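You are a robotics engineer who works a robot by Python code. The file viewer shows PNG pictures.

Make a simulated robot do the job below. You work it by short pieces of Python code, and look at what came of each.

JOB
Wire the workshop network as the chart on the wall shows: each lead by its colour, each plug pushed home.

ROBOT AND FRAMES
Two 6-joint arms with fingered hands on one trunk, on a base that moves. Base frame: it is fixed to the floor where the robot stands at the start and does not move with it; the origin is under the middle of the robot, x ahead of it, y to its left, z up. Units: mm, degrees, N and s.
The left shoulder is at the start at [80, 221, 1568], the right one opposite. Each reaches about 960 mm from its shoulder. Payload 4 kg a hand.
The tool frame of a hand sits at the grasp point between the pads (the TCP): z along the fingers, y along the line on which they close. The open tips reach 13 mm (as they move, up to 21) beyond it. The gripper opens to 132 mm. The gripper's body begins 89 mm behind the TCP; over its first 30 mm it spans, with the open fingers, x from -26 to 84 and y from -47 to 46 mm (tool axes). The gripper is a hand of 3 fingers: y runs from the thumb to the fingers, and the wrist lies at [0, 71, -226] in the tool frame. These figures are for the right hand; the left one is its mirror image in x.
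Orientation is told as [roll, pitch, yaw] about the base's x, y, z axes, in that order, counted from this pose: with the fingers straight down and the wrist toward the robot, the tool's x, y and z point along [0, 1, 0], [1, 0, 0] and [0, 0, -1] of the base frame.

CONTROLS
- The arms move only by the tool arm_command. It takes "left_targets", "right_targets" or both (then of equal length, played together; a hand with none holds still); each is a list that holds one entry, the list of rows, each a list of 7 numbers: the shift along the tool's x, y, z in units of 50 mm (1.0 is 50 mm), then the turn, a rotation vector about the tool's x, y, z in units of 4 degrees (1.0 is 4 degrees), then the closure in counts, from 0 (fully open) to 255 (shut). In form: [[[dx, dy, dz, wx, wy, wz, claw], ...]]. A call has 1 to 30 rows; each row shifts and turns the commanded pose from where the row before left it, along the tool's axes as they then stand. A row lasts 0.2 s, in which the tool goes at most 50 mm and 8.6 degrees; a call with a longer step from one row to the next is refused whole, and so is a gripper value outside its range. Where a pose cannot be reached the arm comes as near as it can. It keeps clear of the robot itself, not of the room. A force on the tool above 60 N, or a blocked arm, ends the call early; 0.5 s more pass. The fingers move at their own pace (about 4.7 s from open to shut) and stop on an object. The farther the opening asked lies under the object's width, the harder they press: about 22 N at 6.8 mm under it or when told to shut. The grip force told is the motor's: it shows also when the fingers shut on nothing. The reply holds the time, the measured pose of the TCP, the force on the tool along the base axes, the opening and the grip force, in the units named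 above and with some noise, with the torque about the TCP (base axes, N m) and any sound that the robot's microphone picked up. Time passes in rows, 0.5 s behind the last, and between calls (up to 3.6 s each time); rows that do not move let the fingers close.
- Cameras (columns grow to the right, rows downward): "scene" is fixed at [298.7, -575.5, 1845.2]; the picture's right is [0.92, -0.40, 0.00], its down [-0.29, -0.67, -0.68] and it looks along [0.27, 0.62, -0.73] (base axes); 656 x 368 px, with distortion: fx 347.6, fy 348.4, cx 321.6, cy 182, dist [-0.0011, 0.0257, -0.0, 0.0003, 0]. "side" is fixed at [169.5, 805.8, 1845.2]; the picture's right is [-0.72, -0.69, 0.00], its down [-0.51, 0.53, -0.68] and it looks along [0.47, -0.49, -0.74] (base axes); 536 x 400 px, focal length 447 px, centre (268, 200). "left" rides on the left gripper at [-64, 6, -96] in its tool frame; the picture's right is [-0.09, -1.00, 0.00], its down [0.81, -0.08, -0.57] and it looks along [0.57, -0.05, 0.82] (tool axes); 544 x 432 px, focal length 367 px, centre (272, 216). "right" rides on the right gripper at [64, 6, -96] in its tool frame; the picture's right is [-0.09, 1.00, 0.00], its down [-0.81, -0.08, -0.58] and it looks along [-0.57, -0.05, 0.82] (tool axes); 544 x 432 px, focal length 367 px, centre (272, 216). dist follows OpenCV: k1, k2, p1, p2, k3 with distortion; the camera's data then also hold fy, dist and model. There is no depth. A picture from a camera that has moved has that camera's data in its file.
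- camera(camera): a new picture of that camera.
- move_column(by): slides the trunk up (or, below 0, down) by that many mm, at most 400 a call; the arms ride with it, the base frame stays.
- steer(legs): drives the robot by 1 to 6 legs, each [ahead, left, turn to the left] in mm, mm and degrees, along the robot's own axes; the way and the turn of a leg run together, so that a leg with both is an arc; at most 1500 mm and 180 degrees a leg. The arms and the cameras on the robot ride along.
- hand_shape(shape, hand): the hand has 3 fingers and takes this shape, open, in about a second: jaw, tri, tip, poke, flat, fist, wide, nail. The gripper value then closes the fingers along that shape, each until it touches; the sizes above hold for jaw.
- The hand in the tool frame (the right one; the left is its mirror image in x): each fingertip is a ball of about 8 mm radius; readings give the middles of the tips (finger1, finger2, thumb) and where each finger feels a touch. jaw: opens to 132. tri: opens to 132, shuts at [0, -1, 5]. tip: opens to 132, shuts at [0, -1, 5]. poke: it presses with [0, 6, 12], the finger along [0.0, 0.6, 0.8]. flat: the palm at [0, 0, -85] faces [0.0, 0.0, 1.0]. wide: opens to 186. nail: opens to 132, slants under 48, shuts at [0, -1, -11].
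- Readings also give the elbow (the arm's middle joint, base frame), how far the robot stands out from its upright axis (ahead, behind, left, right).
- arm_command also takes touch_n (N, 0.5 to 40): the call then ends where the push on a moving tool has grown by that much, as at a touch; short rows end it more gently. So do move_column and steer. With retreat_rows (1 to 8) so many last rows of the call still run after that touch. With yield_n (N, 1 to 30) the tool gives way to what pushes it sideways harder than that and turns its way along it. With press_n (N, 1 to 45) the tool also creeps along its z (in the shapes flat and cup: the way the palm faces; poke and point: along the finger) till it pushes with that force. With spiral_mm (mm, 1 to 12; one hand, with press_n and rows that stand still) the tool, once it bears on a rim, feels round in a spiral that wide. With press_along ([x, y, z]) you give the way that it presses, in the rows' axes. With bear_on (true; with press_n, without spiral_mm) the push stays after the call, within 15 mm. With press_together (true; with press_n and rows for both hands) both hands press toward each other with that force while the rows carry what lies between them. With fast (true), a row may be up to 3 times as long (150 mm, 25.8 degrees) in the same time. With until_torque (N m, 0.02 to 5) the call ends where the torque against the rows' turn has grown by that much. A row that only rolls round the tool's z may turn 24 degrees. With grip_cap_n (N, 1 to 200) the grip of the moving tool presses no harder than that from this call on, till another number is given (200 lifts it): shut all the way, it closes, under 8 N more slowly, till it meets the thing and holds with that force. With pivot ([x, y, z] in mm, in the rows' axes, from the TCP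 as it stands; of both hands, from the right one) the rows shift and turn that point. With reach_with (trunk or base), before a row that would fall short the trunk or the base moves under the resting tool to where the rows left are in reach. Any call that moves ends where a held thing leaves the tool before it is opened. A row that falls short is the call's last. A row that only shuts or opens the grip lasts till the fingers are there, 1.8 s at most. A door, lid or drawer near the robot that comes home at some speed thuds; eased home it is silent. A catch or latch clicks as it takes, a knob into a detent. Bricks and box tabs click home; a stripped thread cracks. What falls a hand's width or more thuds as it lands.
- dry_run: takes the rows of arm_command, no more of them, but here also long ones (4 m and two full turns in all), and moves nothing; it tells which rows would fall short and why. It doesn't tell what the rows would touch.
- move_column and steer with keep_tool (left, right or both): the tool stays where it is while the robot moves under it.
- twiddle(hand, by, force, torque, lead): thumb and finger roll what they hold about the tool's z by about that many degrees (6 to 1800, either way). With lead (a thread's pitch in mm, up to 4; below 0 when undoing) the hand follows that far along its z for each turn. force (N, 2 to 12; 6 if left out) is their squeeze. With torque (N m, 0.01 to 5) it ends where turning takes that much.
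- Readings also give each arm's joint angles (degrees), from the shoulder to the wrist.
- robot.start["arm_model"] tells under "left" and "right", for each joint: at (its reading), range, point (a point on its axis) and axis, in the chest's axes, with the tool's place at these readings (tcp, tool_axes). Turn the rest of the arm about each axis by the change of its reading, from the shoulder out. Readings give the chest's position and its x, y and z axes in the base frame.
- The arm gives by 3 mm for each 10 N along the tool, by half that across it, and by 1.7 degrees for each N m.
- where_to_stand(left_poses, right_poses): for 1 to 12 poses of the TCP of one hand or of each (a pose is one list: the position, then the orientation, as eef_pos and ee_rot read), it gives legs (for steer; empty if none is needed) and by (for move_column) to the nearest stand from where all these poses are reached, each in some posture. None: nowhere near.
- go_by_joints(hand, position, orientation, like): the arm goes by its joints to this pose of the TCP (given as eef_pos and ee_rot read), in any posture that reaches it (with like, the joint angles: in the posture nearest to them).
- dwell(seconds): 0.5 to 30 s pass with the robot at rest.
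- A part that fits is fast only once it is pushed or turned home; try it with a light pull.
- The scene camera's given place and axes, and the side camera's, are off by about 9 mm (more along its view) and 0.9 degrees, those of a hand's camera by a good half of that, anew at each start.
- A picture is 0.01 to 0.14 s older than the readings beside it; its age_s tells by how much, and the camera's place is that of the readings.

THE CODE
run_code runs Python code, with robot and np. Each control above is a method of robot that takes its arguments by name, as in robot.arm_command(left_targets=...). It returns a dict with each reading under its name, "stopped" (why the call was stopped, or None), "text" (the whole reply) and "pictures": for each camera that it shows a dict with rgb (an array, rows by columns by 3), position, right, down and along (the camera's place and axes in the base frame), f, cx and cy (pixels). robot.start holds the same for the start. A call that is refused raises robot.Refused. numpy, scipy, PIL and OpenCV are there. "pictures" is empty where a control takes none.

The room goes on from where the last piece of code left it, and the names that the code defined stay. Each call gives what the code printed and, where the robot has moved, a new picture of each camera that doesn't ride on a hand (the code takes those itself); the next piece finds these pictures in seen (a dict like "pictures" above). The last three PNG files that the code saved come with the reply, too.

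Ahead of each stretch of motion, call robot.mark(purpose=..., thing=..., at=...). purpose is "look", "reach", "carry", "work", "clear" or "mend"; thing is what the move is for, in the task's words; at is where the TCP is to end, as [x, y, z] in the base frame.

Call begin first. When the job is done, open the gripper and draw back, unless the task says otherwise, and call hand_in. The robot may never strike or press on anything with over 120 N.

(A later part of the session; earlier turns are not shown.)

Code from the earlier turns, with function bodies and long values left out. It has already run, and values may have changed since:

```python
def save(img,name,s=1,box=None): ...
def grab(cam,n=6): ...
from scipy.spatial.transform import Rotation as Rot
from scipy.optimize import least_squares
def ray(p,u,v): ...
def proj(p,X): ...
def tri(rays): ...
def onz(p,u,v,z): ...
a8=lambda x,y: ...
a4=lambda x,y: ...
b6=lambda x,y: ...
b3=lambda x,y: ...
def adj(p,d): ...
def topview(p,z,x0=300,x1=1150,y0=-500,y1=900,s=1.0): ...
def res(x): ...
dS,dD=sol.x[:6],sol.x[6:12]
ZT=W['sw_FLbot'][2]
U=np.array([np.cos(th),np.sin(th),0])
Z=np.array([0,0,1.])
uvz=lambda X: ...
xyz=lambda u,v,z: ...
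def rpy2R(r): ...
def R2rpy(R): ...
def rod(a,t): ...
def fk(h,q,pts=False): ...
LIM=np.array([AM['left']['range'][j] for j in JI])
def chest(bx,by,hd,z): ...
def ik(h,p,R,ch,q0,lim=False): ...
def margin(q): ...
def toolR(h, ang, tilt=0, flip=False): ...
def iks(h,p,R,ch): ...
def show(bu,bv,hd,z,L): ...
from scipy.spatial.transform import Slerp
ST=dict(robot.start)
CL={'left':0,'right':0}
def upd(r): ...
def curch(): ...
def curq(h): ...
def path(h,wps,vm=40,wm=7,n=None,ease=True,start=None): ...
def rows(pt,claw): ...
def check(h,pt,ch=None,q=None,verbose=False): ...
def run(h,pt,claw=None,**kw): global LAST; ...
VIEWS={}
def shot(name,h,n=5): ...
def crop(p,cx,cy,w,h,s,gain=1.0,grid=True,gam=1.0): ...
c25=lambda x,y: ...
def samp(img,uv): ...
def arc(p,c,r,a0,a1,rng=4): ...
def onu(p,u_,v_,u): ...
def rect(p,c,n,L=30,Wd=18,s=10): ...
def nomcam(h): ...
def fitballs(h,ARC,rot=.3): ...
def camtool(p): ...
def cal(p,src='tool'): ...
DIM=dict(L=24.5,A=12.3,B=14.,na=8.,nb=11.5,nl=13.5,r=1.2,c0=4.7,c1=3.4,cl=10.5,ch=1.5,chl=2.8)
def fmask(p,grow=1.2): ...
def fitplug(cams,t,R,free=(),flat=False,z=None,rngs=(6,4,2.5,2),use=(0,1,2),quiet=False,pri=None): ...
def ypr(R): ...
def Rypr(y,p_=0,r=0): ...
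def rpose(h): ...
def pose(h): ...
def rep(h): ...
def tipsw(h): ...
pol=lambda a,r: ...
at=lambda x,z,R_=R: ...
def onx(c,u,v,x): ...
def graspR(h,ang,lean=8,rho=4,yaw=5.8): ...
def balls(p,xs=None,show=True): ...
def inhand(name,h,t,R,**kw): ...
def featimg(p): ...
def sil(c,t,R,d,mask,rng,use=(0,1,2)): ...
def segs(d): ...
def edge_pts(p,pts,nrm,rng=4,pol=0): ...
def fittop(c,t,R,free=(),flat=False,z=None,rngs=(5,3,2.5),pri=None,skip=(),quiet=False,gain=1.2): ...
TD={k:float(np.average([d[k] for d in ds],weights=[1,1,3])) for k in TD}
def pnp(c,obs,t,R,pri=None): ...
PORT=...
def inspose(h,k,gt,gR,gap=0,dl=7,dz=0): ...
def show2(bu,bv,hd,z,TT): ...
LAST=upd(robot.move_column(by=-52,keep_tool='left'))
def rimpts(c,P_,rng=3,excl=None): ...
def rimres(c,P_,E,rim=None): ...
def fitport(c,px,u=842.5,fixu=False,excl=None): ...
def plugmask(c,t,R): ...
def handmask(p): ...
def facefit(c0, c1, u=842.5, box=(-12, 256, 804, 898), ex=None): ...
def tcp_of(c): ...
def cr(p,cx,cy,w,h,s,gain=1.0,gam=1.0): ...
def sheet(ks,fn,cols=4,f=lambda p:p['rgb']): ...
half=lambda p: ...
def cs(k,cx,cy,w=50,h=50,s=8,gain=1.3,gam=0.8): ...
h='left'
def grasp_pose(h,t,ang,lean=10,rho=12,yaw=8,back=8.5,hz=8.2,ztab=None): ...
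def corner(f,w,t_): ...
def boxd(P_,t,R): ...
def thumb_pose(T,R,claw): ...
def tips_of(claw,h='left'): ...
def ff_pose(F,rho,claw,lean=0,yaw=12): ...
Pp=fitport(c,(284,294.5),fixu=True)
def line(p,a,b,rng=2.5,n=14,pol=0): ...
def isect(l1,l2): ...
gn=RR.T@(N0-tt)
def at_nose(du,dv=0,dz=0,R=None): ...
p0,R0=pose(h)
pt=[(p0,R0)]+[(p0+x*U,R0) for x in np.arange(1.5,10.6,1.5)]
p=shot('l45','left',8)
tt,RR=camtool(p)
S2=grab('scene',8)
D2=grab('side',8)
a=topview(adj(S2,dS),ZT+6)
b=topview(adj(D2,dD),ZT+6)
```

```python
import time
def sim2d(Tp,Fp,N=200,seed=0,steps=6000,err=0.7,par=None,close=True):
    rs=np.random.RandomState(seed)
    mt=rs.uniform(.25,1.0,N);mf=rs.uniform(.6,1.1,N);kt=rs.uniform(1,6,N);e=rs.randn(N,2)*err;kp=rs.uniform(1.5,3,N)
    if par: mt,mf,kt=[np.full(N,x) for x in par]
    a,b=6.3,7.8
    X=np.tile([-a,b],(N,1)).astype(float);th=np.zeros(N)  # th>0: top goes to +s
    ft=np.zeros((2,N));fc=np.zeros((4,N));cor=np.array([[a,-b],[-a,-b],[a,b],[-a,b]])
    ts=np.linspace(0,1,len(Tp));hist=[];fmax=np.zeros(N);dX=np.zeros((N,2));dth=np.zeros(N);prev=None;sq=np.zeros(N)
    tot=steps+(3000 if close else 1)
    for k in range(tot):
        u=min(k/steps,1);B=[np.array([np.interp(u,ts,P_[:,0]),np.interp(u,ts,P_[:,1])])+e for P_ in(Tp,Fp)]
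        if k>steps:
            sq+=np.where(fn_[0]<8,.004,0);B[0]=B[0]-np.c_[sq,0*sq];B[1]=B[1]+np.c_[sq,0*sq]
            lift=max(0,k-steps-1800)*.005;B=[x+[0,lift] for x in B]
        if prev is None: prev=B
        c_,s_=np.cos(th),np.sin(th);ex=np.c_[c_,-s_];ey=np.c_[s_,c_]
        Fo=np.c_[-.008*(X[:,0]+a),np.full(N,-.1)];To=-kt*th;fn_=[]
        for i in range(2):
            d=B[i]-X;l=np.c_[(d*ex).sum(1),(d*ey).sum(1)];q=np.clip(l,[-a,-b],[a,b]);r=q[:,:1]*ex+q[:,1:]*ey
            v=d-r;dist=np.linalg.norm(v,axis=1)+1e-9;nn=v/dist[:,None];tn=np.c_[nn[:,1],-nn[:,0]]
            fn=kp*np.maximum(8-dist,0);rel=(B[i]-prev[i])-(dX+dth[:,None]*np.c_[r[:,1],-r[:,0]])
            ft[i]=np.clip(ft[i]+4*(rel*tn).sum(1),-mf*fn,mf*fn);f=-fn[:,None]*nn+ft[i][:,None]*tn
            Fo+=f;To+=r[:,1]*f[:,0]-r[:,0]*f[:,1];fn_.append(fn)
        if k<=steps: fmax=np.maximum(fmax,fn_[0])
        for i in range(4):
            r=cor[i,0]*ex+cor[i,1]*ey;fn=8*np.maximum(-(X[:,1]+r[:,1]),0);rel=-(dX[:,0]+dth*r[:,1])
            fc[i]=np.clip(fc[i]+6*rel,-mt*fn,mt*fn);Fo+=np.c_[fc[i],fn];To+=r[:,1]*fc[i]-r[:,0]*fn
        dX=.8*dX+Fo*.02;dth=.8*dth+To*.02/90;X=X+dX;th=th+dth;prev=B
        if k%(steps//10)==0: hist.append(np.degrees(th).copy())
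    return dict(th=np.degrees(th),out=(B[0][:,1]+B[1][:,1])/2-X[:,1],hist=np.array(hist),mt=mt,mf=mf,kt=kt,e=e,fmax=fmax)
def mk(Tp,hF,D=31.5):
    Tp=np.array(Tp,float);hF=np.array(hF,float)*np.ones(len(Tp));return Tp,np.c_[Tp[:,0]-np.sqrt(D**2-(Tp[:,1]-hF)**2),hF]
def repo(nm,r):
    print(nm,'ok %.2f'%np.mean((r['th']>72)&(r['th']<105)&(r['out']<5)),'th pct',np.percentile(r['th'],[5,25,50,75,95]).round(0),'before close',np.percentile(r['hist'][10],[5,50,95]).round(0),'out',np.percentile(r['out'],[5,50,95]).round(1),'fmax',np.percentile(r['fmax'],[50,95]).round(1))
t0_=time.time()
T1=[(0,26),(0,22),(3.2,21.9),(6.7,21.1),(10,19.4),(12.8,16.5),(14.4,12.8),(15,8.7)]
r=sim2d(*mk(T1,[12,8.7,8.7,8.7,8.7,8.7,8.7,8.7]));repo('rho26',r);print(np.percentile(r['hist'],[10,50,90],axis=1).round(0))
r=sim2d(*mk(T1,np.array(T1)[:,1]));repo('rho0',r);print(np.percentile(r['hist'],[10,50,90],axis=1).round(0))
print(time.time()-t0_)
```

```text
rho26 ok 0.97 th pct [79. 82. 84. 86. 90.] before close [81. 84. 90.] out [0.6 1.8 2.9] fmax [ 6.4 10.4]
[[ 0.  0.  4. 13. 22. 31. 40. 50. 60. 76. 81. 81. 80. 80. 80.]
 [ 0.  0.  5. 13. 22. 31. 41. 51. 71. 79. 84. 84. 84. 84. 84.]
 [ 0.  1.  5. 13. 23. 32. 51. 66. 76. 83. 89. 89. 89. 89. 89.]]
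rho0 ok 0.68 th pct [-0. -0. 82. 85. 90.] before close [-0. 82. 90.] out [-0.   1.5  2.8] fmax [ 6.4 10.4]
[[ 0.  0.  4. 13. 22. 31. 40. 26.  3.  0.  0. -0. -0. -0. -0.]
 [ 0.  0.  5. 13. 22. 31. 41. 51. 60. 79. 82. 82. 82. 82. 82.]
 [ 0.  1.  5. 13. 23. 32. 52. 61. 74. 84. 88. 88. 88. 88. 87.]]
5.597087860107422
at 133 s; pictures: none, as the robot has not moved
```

```python
V_={'T1':T1,
'deep':[(0,26),(0,21.3),(3.2,21.2),(6.6,20.4),(9.8,18.7),(12.4,16),(14,12.6),(14.6,8.7)],
'out':[(1.5,26),(1.5,21.5),(4.2,21.3),(7.2,20.4),(10,18.7),(12.4,16),(14,12.6),(14.6,8.7)],
'steep':[(1,26),(1,21.5),(3.8,21.3),(6.6,20.4),(9,18.6),(11,15.8),(12.2,12.4),(12.6,8.7)],
'out3':[(3,26),(3,21.3),(5.2,20.9),(7.6,20),(9.8,18.2),(11.6,15.6),(12.8,12.3),(13.2,8.7)]}
for k,T in V_.items():
    for nm,hF in [('low',[12]+[8.7]*7),('mid',[20,16,15.5,14,12,10,8.7,8.7])]:
        repo(k+' '+nm,sim2d(*mk(T,hF),err=1.0))
for D_ in(30,33,35): repo('steep mid D%d'%D_,sim2d(*mk(V_['steep'],[20,16,15.5,14,12,10,8.7,8.7],D_),err=1.0))
PL={'blueA':(np.array([539,386,809.3]),-106),'blueB':(np.array([501,397,809.3]),-106),'redA':(np.array([605,303,809.3]),109),'redB':(np.array([568,290,809.3]),107),'yellowB':(np.array([742,-240,809.3]),-80)}
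def gp(h,k,rho):
    t,a=PL[k];return t-20*Rypr(a)[:,0]+[0,0,8],graspR(h,a,4,rho,12)
def ip(h,k,lean=4): return PORT[k]-20*U+7*Z,graspR(h,15.7,lean,-7,10)
TT=[('left','blueA',gp('left','blueA',12)),('left','blueB',gp('left','blueB',0)),('left','yB',gp('left','yellowB',20)),('left','yB0',gp('left','yellowB',0)),('right','yB',gp('right','yellowB',12)),('right','redA',gp('right','redA',0)),('right','redB',gp('right','redB',20))]+[('left',k,ip('left',k)) for k in('LAN','DATA','BACKUP')]+[('right',k,ip('right',k)) for k in('POE','NET','BACKUP')]
for z_ in(1295,1370,1440): show2(230,9,15.4,z_,TT)
```

```text
T1 low ok 0.92 th pct [ 0. 81. 83. 86. 90.] before close [ 0. 84. 90.] out [0.1 1.7 3. ] fmax [ 6.4 11.3]
T1 mid ok 0.92 th pct [-0. 81. 83. 86. 90.] before close [ 0. 84. 90.] out [0.1 1.7 3.1] fmax [ 6.4 11.3]
deep low ok 0.97 th pct [79. 82. 84. 86. 90.] before close [80. 84. 90.] out [0.1 1.8 3.3] fmax [ 7.2 11.8]
deep mid ok 0.97 th pct [79. 82. 84. 86. 90.] before close [80. 84. 90.] out [0.1 1.7 3.3] fmax [ 7.2 11.8]
out low ok 0.97 th pct [79. 82. 84. 86. 90.] before close [80. 84. 90.] out [0.1 1.8 3.2] fmax [ 6.6 11.1]
out mid ok 0.97 th pct [79. 82. 84. 86. 90.] before close [80. 84. 90.] out [0.1 1.8 3.2] fmax [ 6.6 11.1]
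steep low ok 0.97 th pct [79. 82. 84. 86. 90.] before close [80. 84. 90.] out [0.1 1.8 3.2] fmax [ 8.7 14.4]
steep mid ok 0.97 th pct [79. 82. 84. 86. 90.] before close [80. 84. 90.] out [0.1 1.8 3.2] fmax [ 8.7 14.4]
out3 low ok 0.88 th pct [ 0. 80. 82. 85. 87.] before close [ 0. 83. 87.] out [0.  1.6 3. ] fmax [ 6.8 12.6]
out3 mid ok 0.86 th pct [-0. 80. 82. 85. 87.] before close [ 0. 83. 87.] out [-0.1  1.6  3. ] fmax [ 6.8 12.6]
steep mid D30 ok 0.97 th pct [79. 85. 87. 89. 90.] before close [80. 87. 90.] out [0.9 2.4 3.7] fmax [ 8.8 14.4]
steep mid D33 ok 0.73 th pct [68. 72. 75. 81. 87.] before close [71. 75. 87.] out [-1.   0.9  2.9] fmax [ 8.7 14.4]
steep mid D35 ok 0.55 th pct [ 0. 65. 74. 81. 87.] before close [ 0. 74. 87.] out [-1.5  0.9  3. ] fmax [ 8.7 14.4]
stand 230 9 15.4 1295
   left blueA [([22, -16, 129, 46, -88, 124], 17, [250.0, 203.0, 925.0])]
   left blueB [([21, -15, 131, 38, -98, 129], 15, [259.0, 208.0, 923.0])]
   left yB [([-71, 45, 44, -54, -58, -109], 36, [406.0, -46.0, 1055.0])]
   left yB0 [([-65, 54, 31, -31, -58, -120], 29, [448.0, -68.0, 1108.0])]
   right yB [([21, 18, 90, -47, -148, -59], -32, [452.0, -269.0, 951.0])]
   right redA [([-45, 7, 109, -16, -79, -151], 20, [371.0, -154.0, 928.0])]
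   right redB [([-58, -5, 116, -41, -67, -135], 30, [312.0, -210.0, 918.0])]
   left LAN [([15, 22, 95, -28, -98, -121], 17, [485.0, 273.0, 963.0])]
   left DATA [([-13, 22, 96, -36, -111, -100], 4, [483.0, 189.0, 962.0])]
   left BACKUP [([-44, 56, 36, -31, -106, -58], 9, [550.0, -3.0, 1117.0])]
   right POE [([-30, 31, 81, -36, -115, -84], 0, [507.0, -102.0, 994.0])]
   right NET [([15, 23, 94, -28, -97, -122], 18, [485.0, -261.0, 965.0])]
   right BACKUP [([-6, 21, 98, -34, -108, -106], 7, [478.0, -196.0, 958.0])]
stand 230 9 15.4 1370
   left blueA [([22, -18, 118, 48, -79, 114], 28, [237.0, 198.0, 1002.0])]
   left blueB [([21, -18, 121, 37, -87, 120], 26, [241.0, 201.0, 1001.0])]
   left yB []
   left yB0 []
   right yB [([21, 17, 80, -36, -138, -46], -23, [445.0, -266.0, 1023.0])]
   right redA [([-45, 4, 99, -17, -67, -148], 24, [359.0, -166.0, 999.0])]
   right redB [([-58, -7, 105, -45, -58, -125], 41, [306.0, -220.0, 993.0])]
   left LAN [([15, 19, 87, -28, -88, -116], 27, [467.0, 269.0, 1029.0])]
   left DATA [([-13, 19, 88, -34, -102, -93], 13, [465.0, 193.0, 1028.0])]
   left BACKUP []
   right POE [([-30, 29, 72, -34, -106, -77], 9, [496.0, -108.0, 1060.0])]
   right NET [([15, 20, 86, -28, -87, -117], 28, [468.0, -256.0, 1031.0])]
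   right BACKUP [([-6, 17, 90, -33, -98, -100], 16, [458.0, -198.0, 1024.0])]
stand 230 9 15.4 1440
   left blueA [([22, -18, 106, 50, -71, 105], 40, [239.0, 199.0, 1072.0])]
   left blueB [([21, -18, 109, 38, -78, 113], 36, [240.0, 201.0, 1072.0])]
   left yB []
   left yB0 []
   right yB [([21, 18, 66, -30, -128, -37], -13, [452.0, -269.0, 1096.0])]
   right redA [([-45, 4, 88, -19, -56, -144], 28, [357.0, -167.0, 1069.0])]
   right redB [([-59, -6, 93, -52, -50, -114], 48, [309.0, -216.0, 1063.0])]
   left LAN [([15, 18, 77, -29, -78, -110], 37, [462.0, 267.0, 1097.0])]
   left DATA [([-13, 18, 77, -33, -92, -87], 22, [460.0, 195.0, 1095.0])]
   left BACKUP []
   right POE [([-30, 29, 60, -33, -96, -70], 18, [497.0, -107.0, 1131.0])]
   right NET [([15, 19, 76, -28, -77, -111], 38, [463.0, -255.0, 1099.0])]
   right BACKUP [([-6, 16, 79, -33, -89, -94], 26, [452.0, -199.0, 1092.0])]
at 133 s; pictures: none, as the robot has not moved
```

```python
TT=[('right',k+str(r_),gp('right',k,r_)) for k in('blueA','blueB','redA','redB') for r_ in(0,16)]+[('right',k,ip('right',k)) for k in('DATA','POE','NET','BACKUP')]
TT+=[('right','mid%d'%a,(xyz(720,200,870),graspR('right',a,4,0,12))) for a in(-70,-45,-20)]+[('right','mid2 %d'%a,(xyz(700,20,880),graspR('right',a,4,0,12))) for a in(-70,-45,-20)]
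TT+=[('left','wait',(xyz(690,560,960),graspR('left',15,0,0,10)))]
for z_ in(1295,1370,1420): show2(230,9,15.4,z_,TT)
```

```text
stand 230 9 15.4 1295
   right blueA0 [([-49, 36, 64, 40, -115, 82], 0, [478.0, -23.0, 1016.0])]
   right blueA16 [([-43, 39, 55, 54, -116, 77], 0, [505.0, -32.0, 1028.0])]
   right blueB0 [([-53, 35, 66, 40, -113, 86], 1, [462.0, -16.0, 1012.0])]
   right blueB16 [([-47, 37, 59, 55, -114, 81], 1, [486.0, -27.0, 1019.0])]
   right redA0 [([-45, 7, 109, -16, -79, -151], 20, [371.0, -154.0, 928.0])]
   right redA16 [([-51, 0, 113, -31, -66, -144], 27, [333.0, -185.0, 920.0])]
   right redB0 [([-49, 3, 114, -19, -81, -146], 25, [349.0, -169.0, 923.0])]
   right redB16 [([-57, -4, 116, -36, -70, -138], 30, [318.0, -202.0, 919.0])]
   right DATA [([-40, 45, 57, -33, -112, -68], 2, [533.0, -26.0, 1055.0])]
   right POE [([-30, 31, 81, -36, -115, -84], 0, [507.0, -102.0, 994.0])]
   right NET [([15, 23, 94, -28, -97, -122], 18, [485.0, -261.0, 965.0])]
   right BACKUP [([-6, 21, 98, -34, -108, -106], 7, [478.0, -196.0, 958.0])]
   right mid-70 [([-44, 49, 50, 21, -135, 39], -20, [534.0, -1.0, 1078.0])]
   right mid-45 [([-46, 49, 49, 0, -139, 6], -23, [525.0, 10.0, 1081.0])]
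   right mid-20 [([-49, 47, 54, -21, -137, -27], -21, [508.0, 13.0, 1068.0])]
   right mid2 -70 [([-31, 27, 90, 16, -157, 28], -41, [488.0, -108.0, 980.0])]
   right mid2 -45 [([-34, 27, 91, -20, -156, -21], -41, [478.0, -100.0, 977.0])]
   right mid2 -20 [([-37, 24, 95, -42, -147, -58], -32, [461.0, -99.0, 969.0])]
   left wait [([36, 23, 113, -27, -103, -151], 11, [462.0, 336.0, 966.0])]
stand 230 9 15.4 1370
   right blueA0 [([-49, 37, 51, 37, -105, 74], 10, [480.0, -21.0, 1094.0])]
   right blueA16 [([-43, 43, 36, 49, -106, 64], 9, [516.0, -21.0, 1120.0])]
   right blueB0 [([-53, 36, 53, 38, -103, 78], 11, [463.0, -15.0, 1089.0])]
   right blueB16 [([-47, 40, 41, 51, -105, 69], 10, [495.0, -18.0, 1106.0])]
   right redA0 [([-45, 4, 99, -17, -67, -148], 24, [359.0, -166.0, 999.0])]
   right redA16 [([-51, -2, 102, -35, -55, -136], 35, [325.0, -195.0, 994.0])]
   right redB0 [([-49, 0, 104, -21, -70, -142], 30, [337.0, -183.0, 995.0])]
   right redB16 [([-57, -6, 106, -40, -60, -130], 41, [311.0, -213.0, 993.0])]
   right DATA [([-40, 45, 44, -31, -102, -61], 13, [533.0, -26.0, 1131.0])]
   right POE [([-30, 29, 72, -34, -106, -77], 9, [496.0, -108.0, 1060.0])]
   right NET [([15, 20, 86, -28, -87, -117], 28, [468.0, -256.0, 1031.0])]
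   right BACKUP [([-6, 17, 90, -33, -98, -100], 16, [458.0, -198.0, 1024.0])]
   right mid-70 [([-44, 51, 34, 17, -122, 33], -6, [538.0, 3.0, 1162.0])]
   right mid-45 []
   right mid-20 [([-49, 48, 40, -17, -125, -21], -9, [510.0, 15.0, 1146.0])]
   right mid2 -70 [([-31, 24, 82, 11, -146, 23], -30, [472.0, -117.0, 1044.0])]
   right mid2 -45 [([-34, 23, 84, -14, -146, -15], -30, [462.0, -110.0, 1041.0])]
   right mid2 -20 [([-37, 21, 87, -33, -138, -47], -23, [445.0, -111.0, 1033.0])]
   left wait [([36, 17, 108, -26, -93, -145], 22, [431.0, 314.0, 1023.0])]
stand 230 9 15.4 1420
   right blueA0 [([-49, 41, 35, 36, -96, 67], 19, [492.0, -8.0, 1161.0])]
   right blueA16 []
   right blueB0 [([-53, 39, 39, 37, -95, 71], 20, [473.0, -3.0, 1153.0])]
   right blueB16 []
   right redA0 [([-45, 4, 91, -18, -59, -145], 27, [357.0, -167.0, 1049.0])]
   right redA16 [([-51, -2, 94, -39, -48, -130], 41, [325.0, -195.0, 1044.0])]
   right redB0 [([-49, 0, 96, -22, -62, -138], 33, [334.0, -186.0, 1045.0])]
   right redB16 [([-57, -6, 97, -43, -53, -123], 49, [311.0, -213.0, 1043.0])]
   right DATA [([-40, 49, 28, -30, -91, -55], 23, [546.0, -15.0, 1204.0])]
   right POE [([-30, 29, 64, -33, -99, -72], 15, [496.0, -108.0, 1110.0])]
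   right NET [([15, 19, 79, -28, -80, -113], 35, [463.0, -255.0, 1079.0])]
   right BACKUP [([-6, 16, 83, -33, -91, -95], 23, [453.0, -199.0, 1072.0])]
   right mid-70 []
   right mid-45 []
   right mid-20 [([-49, 57, 13, -15, -108, -16], 7, [531.0, 39.0, 1247.0])]
   right mid2 -70 []
   right mid2 -45 [([-34, 22, 77, -12, -138, -12], -23, [458.0, -114.0, 1088.0])]
   right mid2 -20 [([-37, 20, 81, -29, -132, -41], -16, [440.0, -115.0, 1080.0])]
   left wait [([36, 14, 103, -26, -86, -142], 29, [415.0, 302.0, 1065.0])]
at 133 s; pictures: none, as the robot has not moved
```

```python
h='left'
p0,R0=pose(h)
pt=[(p0,R0)]+[(p0-x*U,R0) for x in (2.5,5,7)]
robot.mark(purpose='work',thing='yellow plug in UPLINK: light pull',at=(p0-2*U).tolist())
run(h,pt,255)
p=shot('l46','left',8);c=cal(p,'cam');print(ST['chest position'])
save(np.hstack([crop(VIEWS[k],280,250,80,100,7,2.2,gam=.8) for k in('l45','l46')]),'b.png')
p=shot('r1','right',8);save(p['rgb'],'a.png',2)
```

```text
t 134.2 stopped None | uvz [823.714 221.946 856.475] read [823.686 222.304 855.9  ] rpy [  0.627  -9.213 -84.831] F(uvz) [ 5.538  2.702 -0.9  ] w 10.4 g 18.2 tips [[-11.9, 12.2, 4.9], [12.1, 12.3, 5.5], [-0.1, -12.7, 2.7]] q [  -4.5   23.1   95.1  -32.8 -110.4 -109.4]
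    left_touch [[-11.6, 6.7, 6.2], [10.0, 6.8, 4.1], [0.8, -6.7, 3.9]]
[222.5, 73.3, 1294.4]
at 134 s; pictures: scene, side, b.png, a.png
```

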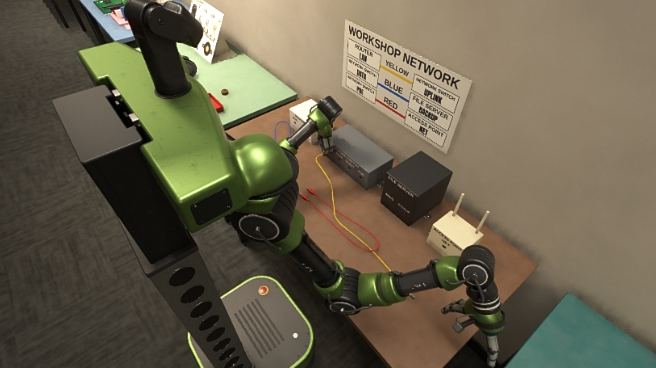

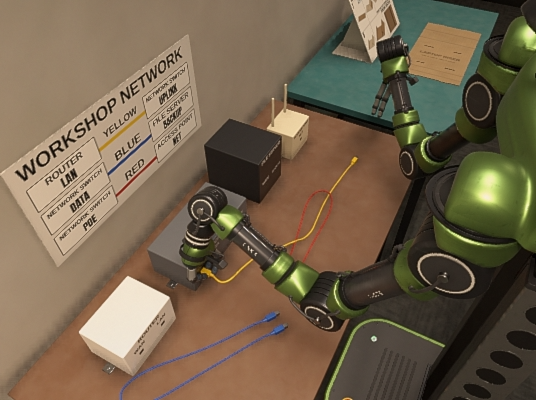

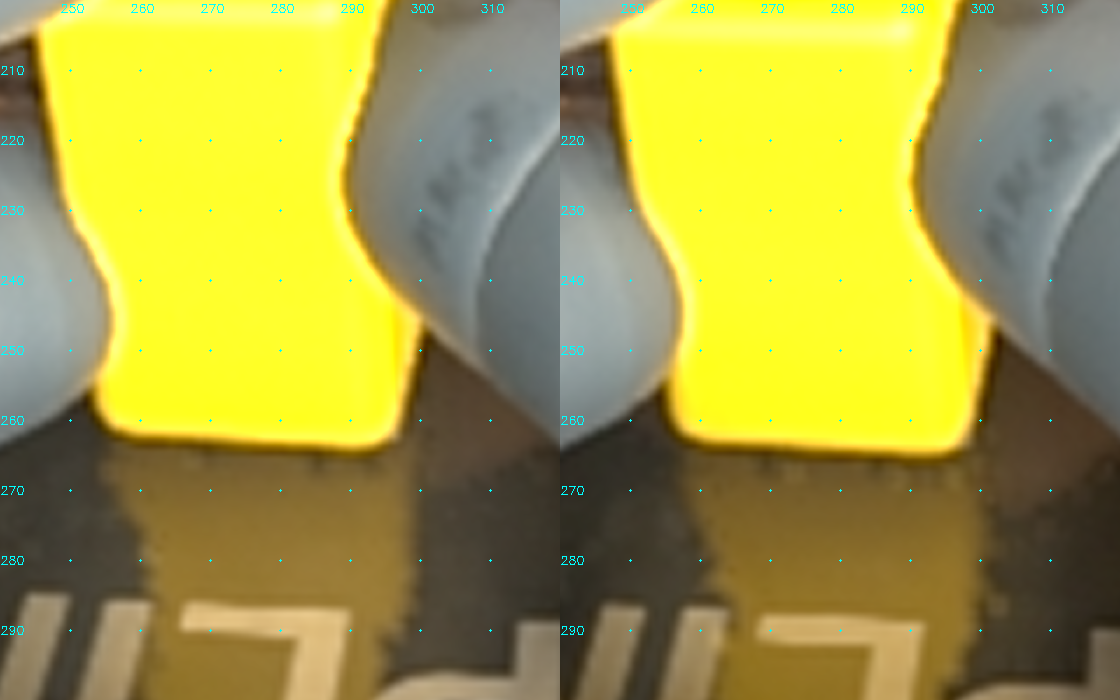

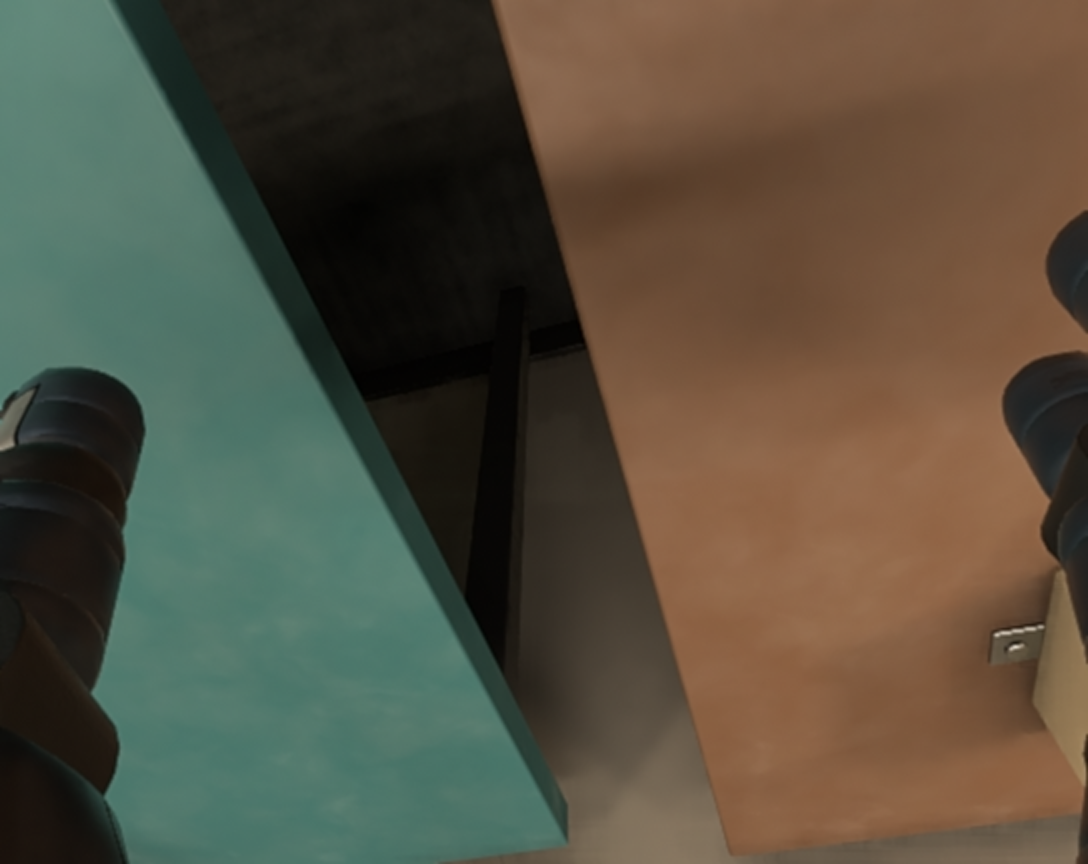

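```python
p0,R0=pose(h)
robot.mark(purpose='clear',thing='yellow plug in UPLINK',at=(p0-5*U+83*Z).tolist())
run(h,[(p0,R0),(p0,R0),(p0-2*U+2*Z,R0),(p0-5*U+8*Z,R0)],[205,195,195])
p=shot('l47','left',8);save(p['rgb'],'a.png',2)
LAST=upd(robot.move_column(by=75));rep('left');rep('right');print(ST['chest position'])
p=shot('l48','left',8);save(p['rgb'],'b.png',2)
```

```text
t 136.4 stopped None | uvz [814.56  221.667 865.963] read [812.543 222.943 866.3  ] rpy [  0.6    -9.325 -84.965] F(uvz) [-0.659 -0.126 -0.4  ] w 31.3 g 0.0 tips [[-11.9, 23.1, 4.9], [12.6, 22.7, 5.9], [0.2, -24.5, 3.5]] q [  -4.7   22.4   97.5  -33.1 -112.  -110.5]
t 138.0 stopped None | uvz [814.068 219.955 940.275] read [813.262 221.806 939.8  ] rpy [  0.537  -9.219 -84.821] F(uvz) [-0.259 -0.551  0.8  ] w 31.3 g 0.1 tips [[-11.9, 23.1, 4.9], [12.6, 22.7, 5.9], [0.2, -24.5, 3.5]] q [  -4.7   22.4   97.4  -33.1 -111.9 -110.4]
t 138.0 stopped None | uvz [ 619.184 -611.385 1007.163] read [ 619.206 -610.847 1008.   ] rpy [ 0.027 -0.062 95.603] F(uvz) [ 0.578 -0.162 -1.2  ] w 131.9 g 0.0 tips [[12.4, 73.8, 4.9], [-12.9, 74.0, 4.3], [0.2, -75.5, 4.4]] q [  46.1   22.1  109.3  -32.1 -102.8 -141.4]
[222.6, 72.8, 1369.7]
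at 138 s; pictures: scene, side, a.png, b.png
```

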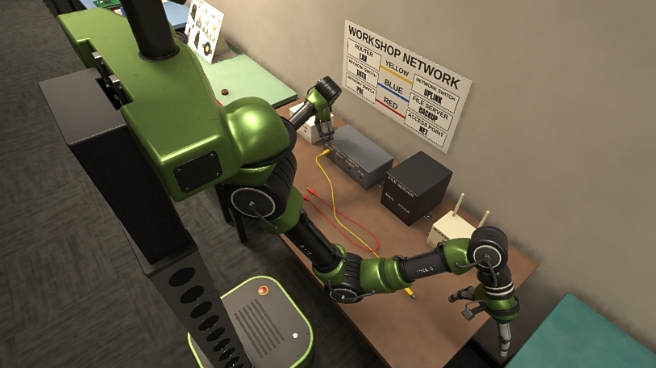

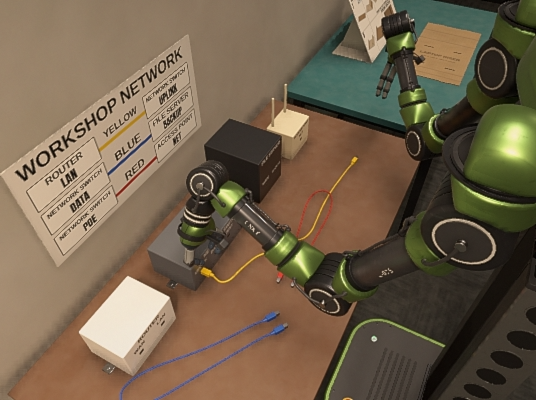

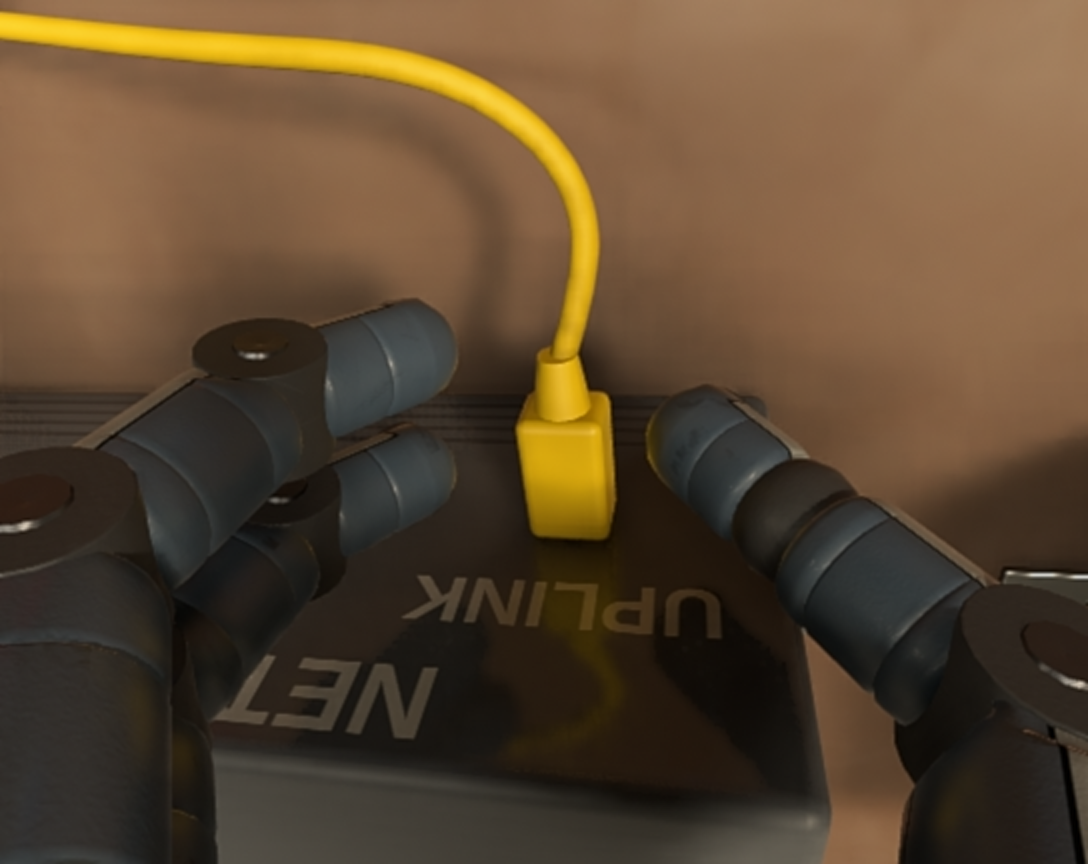

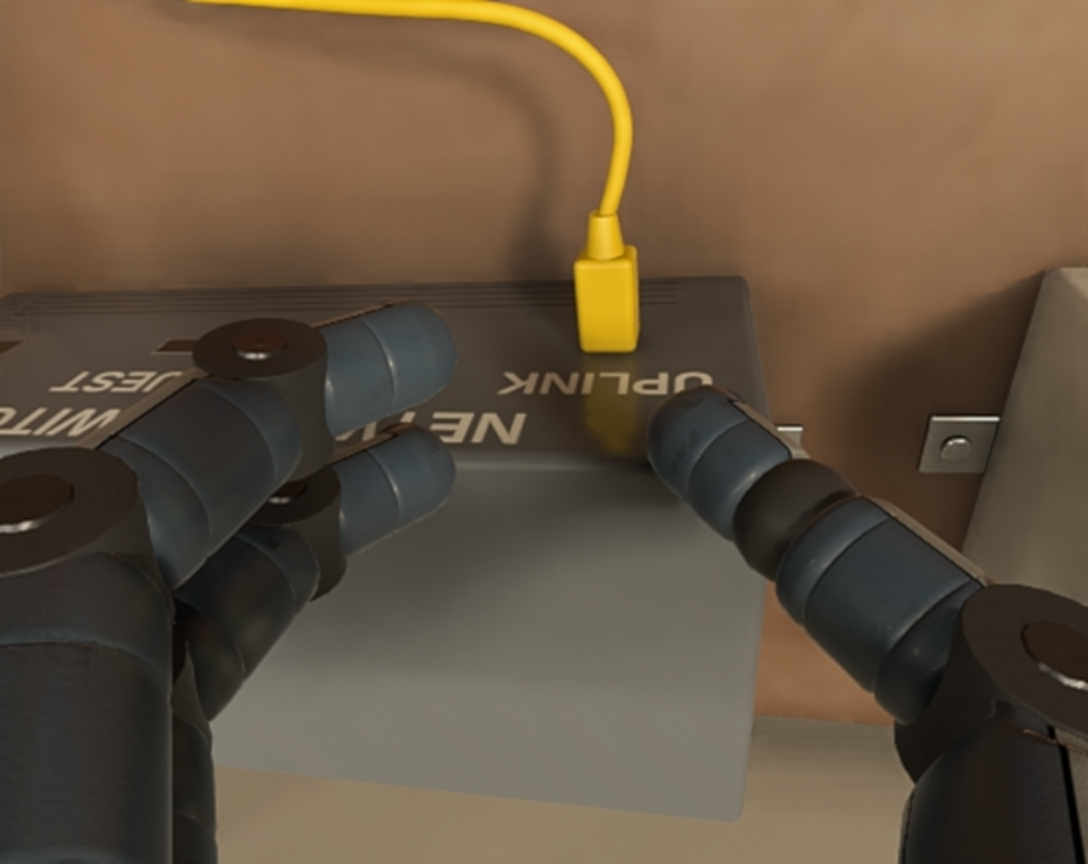

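```python
COL='yellow'
cs_=[cal(VIEWS[k],'cam') for k in('l47','l48')]
t,R,d=fitplug(cs_,Pp-0.8*U,Rypr(15.7),free=('A','B','L','r','c0','c1','cl'),use=(0,2),flat=True,rngs=(8,5,3,2))
save(fitplug.im,'a.png')
for k in('l47','l48'):
    fitplug([cal(VIEWS[k],'cam')],t,Rypr(15.7),free=('A','B','L','r','c0','c1','cl'),use=(0,2),flat=True,z=849.3,rngs=(5,3,2))
print(DIM)
for k,t_,R_ in [('l35',xyz(772,244,811.5),Rypr(26.6,0,54)),('l38',xyz(766,236.5,811.5),Rypr(29,0,50))]:
    fitplug([cal(VIEWS[k],'cam')],t_,R_,free=('A','B','L','r','na','nb','nl','cl'),z=811.6,rngs=(6,4,3,2))
```

```text
plug uvz [854.93  218.831 835.418] ypr [16.366 -0.001 -0.002] {'A': np.float64(18.33), 'B': np.float64(17.83), 'L': np.float64(27.09), 'r': np.float64(1.85), 'c0': np.float64(4.7), 'c1': np.float64(4.71), 'cl': np.float64(10.59)} med res 0.25 px n 280 sd [0.341 0.042 0.378 0.02  0.02  0.108 0.469 0.085 0.333 0.232 2.    0.4   2.03 ]
plug uvz [843.86 221.27 849.3 ] ypr [15.187 -0.    -0.002] {'A': np.float64(14.68), 'B': np.float64(16.45), 'L': np.float64(24.4), 'r': np.float64(2.12), 'c0': np.float64(5.67), 'c1': np.float64(3.63), 'cl': np.float64(10.25)} med res 0.22 px n 205 sd [0.171 0.051 0.022 0.02  0.02  0.15  0.296 0.092 0.276 0.248 2.341 0.419 1.958]
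plug uvz [846.383 218.423 849.3  ] ypr [13.178  0.     0.   ] {'A': np.float64(6.25), 'B': np.float64(16.4), 'L': np.float64(26.68), 'r': np.float64(3.13), 'c0': np.float64(5.0), 'c1': np.float64(4.25), 'cl': np.float64(10.93)} med res 0.19 px n 149 sd [0.55  0.084 0.022 0.02  0.02  0.198 1.941 0.187 0.926 0.352 2.035 0.185 2.186]
{'L': 24.26211439112716, 'A': 12.35, 'B': 15.411046006649595, 'na': 7.8, 'nb': 11.505283571311503, 'nl': 13.165032312952903, 'r': 1.2, 'c0': 4.7, 'c1': 3.4, 'cl': 10.2, 'ch': 2.0, 'chl': 1.9}
plug uvz [771.851 243.737 811.6  ] ypr [25.029 -0.81  52.487] {'A': np.float64(12.37), 'B': np.float64(15.55), 'L': np.float64(24.24), 'r': np.float64(1.58), 'na': np.float64(7.1), 'nb': np.float64(14.65), 'nl': np.float64(12.65), 'cl': np.float64(18.75)} med res 0.34 px n 268 sd [0.19  0.1   0.022 1.063 1.    0.195 0.304 0.474 0.416 0.407 0.191 0.416 0.42  0.487]
plug uvz [766.004 235.993 811.6  ] ypr [28.209 -0.602 50.174] {'A': np.float64(12.69), 'B': np.float64(16.64), 'L': np.float64(23.85), 'r': np.float64(1.87), 'na': np.float64(7.32), 'nb': np.float64(12.48), 'nl': np.float64(14.58), 'cl': np.float64(17.29)} med res 0.19 px n 258 sd [0.173 0.108 0.022 1.141 0.99  0.516 0.132 0.314 0.538 0.339 0.084 0.447 0.442 0.525]
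at 138 s; pictures: a.png
```

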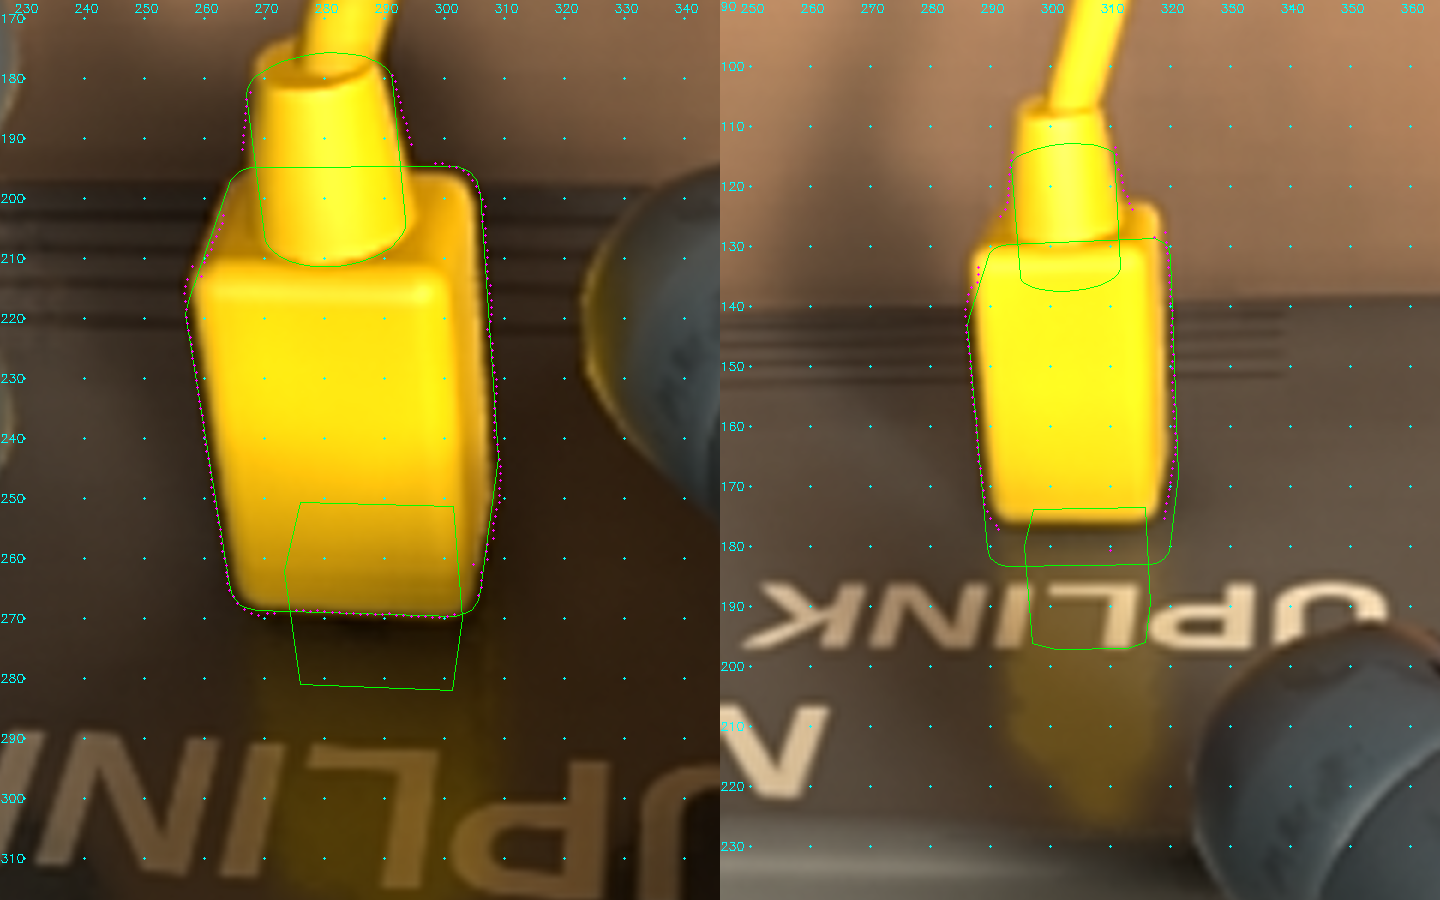

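```python
DIM.update(L=24.5,A=12.5,B=15.6,r=1.6,na=7.9,nb=11.7,nl=13.4,ch=2.0,chl=1.9)
ZTAB=801.6;print(TD)
c=cal(VIEWS['l1'],'cam');ims=[]
for k,col,f_,r_ in [('redB','red',(246.5,155.5),(223.5,163.5)),('redA','red',(261.5,190),(239.5,197)),('blueB','blue',(384.5,96.5),(407,106)),('blueA','blue',(361,136),(384,145))]:
    COL=col;F_=onz(c,*f_,817);R_=onz(c,*r_,817);a=np.degrees(np.arctan2(*(F_-R_)[1::-1]));F_[2]=809.4
    t,R,d=fitplug([c],F_,Rypr(a,0,90),flat=True,z=809.4,rngs=(3,2,2));PL[k]=(t,ypr(R)[0]);print(k,t,np.linalg.norm((F_-R_)[:2]));ims.append(fitplug.im[250:650,160:560])
save(np.hstack(ims),'a.png')
for a,b in(('redA','redB'),('blueA','blueB')): print((PL[b][0]-PL[a][0])@Rypr(PL[a][1]))
```

```text
{'Wt': 12.22320006612521, 'Lt': 25.537985643712567, 'xn': 11.648730102968573, 'na': 7.919067957668399, 'xc': 34.919166520950164}
plug uvz [625.051 116.326 809.399] ypr [114.815   0.     89.999] {} med res 0.20 px n 97 sd [0.144 0.264 0.022 0.02  0.02  0.299]
redB [570.254 281.125 809.399] 23.81276386333315
plug uvz [664.778 122.35  809.399] ypr [114.965   0.001  89.999] {} med res 0.20 px n 93 sd [0.147 0.255 0.022 0.02  0.02  0.368]
redA [606.868 297.675 809.399] 23.917954925764576
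plug uvz [592.65  246.329 809.399] ypr [-106.515   -0.      90.003] {} med res 0.20 px n 90 sd [0.136 0.327 0.022 0.02  0.02  0.275]
blueB [503.883 397.51  809.399] 22.475756369004706
plug uvz [626.258 225.185 809.399] ypr [-106.591   -0.      90.001] {} med res 0.10 px n 88 sd [0.113 0.233 0.022 0.02  0.02  0.24 ]
blueA [541.958 386.25  809.399] 24.13193410854919
[ 0.45  40.178  0.   ]
[  0.08  -39.705  -0.   ]
at 138 s; pictures: a.png
```

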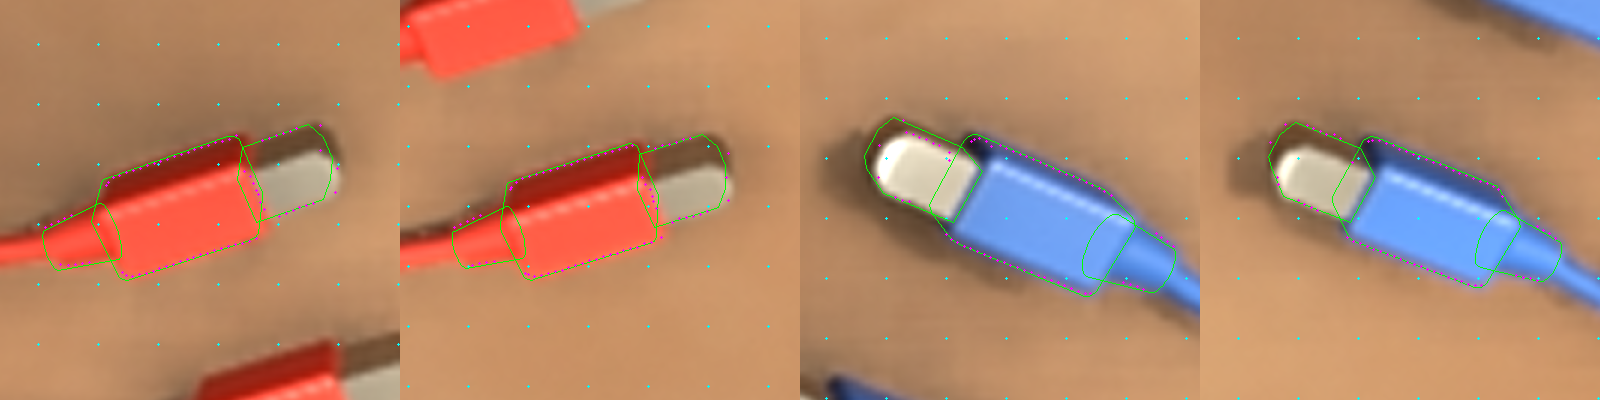

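```python
TP=np.array([(1.2,21.5),(4.0,21.3),(6.9,20.4),(9.5,18.6),(11.6,15.9),(13.0,12.5),(13.5,8.8)])
def rollpose(h,t,a,sT,hT,hF,yaw,claw=230,lean=2,xT=-15.5,z0=None):
    z0=ZTAB if z0 is None else z0
    sg=1 if h=='left' else -1;n=Rypr(a)[:,0];s=sg*np.cross(Z,n)
    tp=tips_of(230,h);R0=toolR(h,a-sg*yaw,lean);ax=Rypr(a-sg*yaw)[:,0]
    rho=least_squares(lambda r:(rod(ax,sg*r[0])@R0@(tp[2]-tp[0]))[2]-(hT-hF),[0.]).x[0]
    R=rod(ax,sg*rho)@R0;T=t+xT*n+(6.25+sT)*s;T[2]=z0+hT
    return T-R@tp[2],R
HF=[17.5,16.5,14.5,11.8,9.6,8.4,8.3];YAWS=[6,6.5,7.5,9,10.5,12,13]
def rollpath(h,t,a,HF=HF,**kw): return [rollpose(h,t,a,*T,f_,y,**kw) for T,f_,y in zip(TP,HF,YAWS)]
def hover(h,t,a,up=24,back=14,**kw):
    p,R=rollpath(h,t,a,**kw)[0];return p+up*Z-back*Rypr(a)[:,0],R
def boxd(P_,t,R):
    q=(P_-t)@R
    b=np.linalg.norm(np.maximum(np.abs(q-[-12.3,0,0])-[12.3,7.8,6.25],0),axis=-1)
    n=np.linalg.norm(np.maximum(np.abs(q-[6.6,0,0])-[6.7,5.8,4],0),axis=-1)
    cb=np.linalg.norm(np.c_[q[:,0]-np.clip(q[:,0],-45,-24),q[:,1:]],axis=-1)-2.5
    return np.minimum(np.minimum(b,n),cb)-8
t,a=PL['redA']
for p_,R_ in rollpath('right',t,a):
    W=p_+tips_of(230,'right')@R_.T;M=p_+(tips_of(230,'right')[:2]+[0,15,-16.5])@R_.T
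    print(R2rpy(R_),boxd(W,PL['redB'][0],Rypr(a,0,90))[:2],boxd(M,PL['redB'][0],Rypr(a,0,90))-2,W[:,2]-ZTAB)
ph,Rh_=hover('right',t,a)
pr0=pose('right');pl0=pose('left')
SL=Slerp([0,1],Rot.from_matrix([pr0[1],Rh_]))
ptR=path('right',[(xyz(690,-250,930),SL(.56).as_matrix()),(ph,Rh_)],vm=42,wm=7.5,start=pr0)
Q=check('right',ptR);print(np.round(Q[::3]))
ch=curch();ql=curq('left')+[40,-4,-2,0,8,0];a1,b1=fk('left',ql);pw=(ch[0]+ch[1]@a1,ch[1]@b1);print(uvz(pw[0]),R2rpy(pw[1]))
```

```text
[  -2.       4.957 -149.035] [6.666 2.855] [9.095 7.867] [17.5   18.334 21.5  ]
[  -2.       6.503 -148.535] [9.448 5.437] [8.023 6.418] [16.5   17.332 21.3  ]
[  -2.       8.64  -147.535] [12.734  8.246] [6.462 3.778] [14.5   15.328 20.4  ]
[  -2.      10.4   -146.035] [15.993 10.813] [5.649 0.627] [11.8   12.624 18.6  ]
[  -2.       9.421 -144.535] [18.524 12.637] [ 6.573 -0.664] [ 9.6   10.426 15.9  ]
[  -2.       5.15  -143.035] [20.172 13.56 ] [8.716 0.367] [ 8.4    9.234 12.5  ]
[  -2.      -1.756 -142.035] [20.86  13.795] [11.228  3.069] [8.3   9.137 8.8  ]
right rows 20 maxstep 41 min margin 12.3 err 0.0 end [ -45.    1.  108.  -21.  -68. -149.] max dq [6. 4. 4. 2. 2. 2.]
[[  46.   22.  109.  -32. -103. -141.]
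 [  38.   14.  118.  -29. -101. -145.]
 [  24.    4.  127.  -25.  -96. -148.]
 [   7.   -3.  130.  -22.  -90. -149.]
 [ -10.   -6.  127.  -22.  -84. -149.]
 [ -26.   -5.  121.  -22.  -78. -147.]
 [ -41.   -1.  112.  -21.  -71. -148.]]
[690.318 549.144 897.292] [  1.207  -7.189 -48.896]
at 138 s; pictures: none, as the robot has not moved
```

```python
HF[:]=[19,18,16.5,14,11.5,9.3,8.3]
repo('final',sim2d(*mk(np.r_[[(1.2,26)],TP],np.r_[23,np.array(HF)+.8],31),err=1.0))
for p_,R_ in rollpath('right',t,a):
    M=p_+(tips_of(230,'right')[:2]+[0,15,-16.5])@R_.T;print(boxd(M,PL['redB'][0],Rypr(a,0,90))[1]-1,end=' ')
ph,Rh_=hover('right',t,a)
SL=Slerp([0,1],Rot.from_matrix([pr0[1],Rh_]))
ptR=path('right',[(xyz(670,-250,915),SL(.52).as_matrix()),(ph,Rh_)],vm=42,wm=7.5,start=pr0)
check('right',ptR);N=len(ptR)-1
ql=curq('left')+[42,-1,0,0,1,0];a1,b1=fk('left',ql);pw=(ch[0]+ch[1]@a1,ch[1]@b1);print(uvz(pw[0]))
ptL=path('left',[pw],n=13,start=pl0);check('left',ptL);ptL+=[ptL[-1]]*(N-13)
def run2(ptL,cL,ptR,cR,**kw):
    global LAST
    a,b=rows(ptL,cL),rows(ptR,cR);CL['left']=a[-1][-1];CL['right']=b[-1][-1]
    LAST=upd(robot.arm_command(left_targets=[a],right_targets=[b],**kw));rep('left');rep('right')
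robot.mark(purpose='reach',thing='red plug',at=ph.tolist())
run2(ptL,195,ptR,190)
print(uvz(ph))
p=shot('r2','right',8);save(p['rgb'],'a.png',2)
```

```text
final ok 0.94 th pct [68. 86. 88. 90. 90.] before close [70. 88. 90.] out [0.7 2.5 3.8] fmax [ 7.7 12.9]
11.174480180024101 9.74972378574098 7.9225835690449 5.184469752041013 3.365625251561166 2.7450083422180303 4.0687689006175525 right rows 20 maxstep 40 min margin 12.3 err 0.0 end [ -45.    2.  107.  -19.  -71. -150.] max dq [6. 4. 4. 1. 2. 2.]
[684.265 558.188 932.851]
left rows 13 maxstep 33 min margin 1.3 err 0.0 end [  37.   21.   97.  -33. -111. -110.] max dq [4. 1. 2. 0. 1. 0.]
t 143.4 stopped None | uvz [684.367 561.343 931.278] read [683.25  561.563 932.3  ] rpy [  0.443  -9.27  -43.228] F(uvz) [ 0.096 -0.027  0.2  ] w 31.5 g 0.0 tips [[-11.9, 23.1, 4.9], [12.6, 22.7, 5.9], [0.2, -24.5, 3.5]] q [  37.7   21.2   97.9  -32.9 -111.1 -110.7]
t 143.4 stopped None | uvz [662.961  90.875 850.447] read [661.216  90.345 851.3  ] rpy [  -1.684    2.35  -148.901] F(uvz) [-1.044 -0.018 -0.3  ] w 32.9 g 0.0 tips [[12.0, 25.0, 5.3], [-12.5, 24.5, 5.6], [0.2, -25.7, 4.5]] q [ -44.8    2.   107.2  -19.   -71.2 -150.1]
[661.862  90.191 850.535]
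at 143 s; pictures: scene, side, a.png
```

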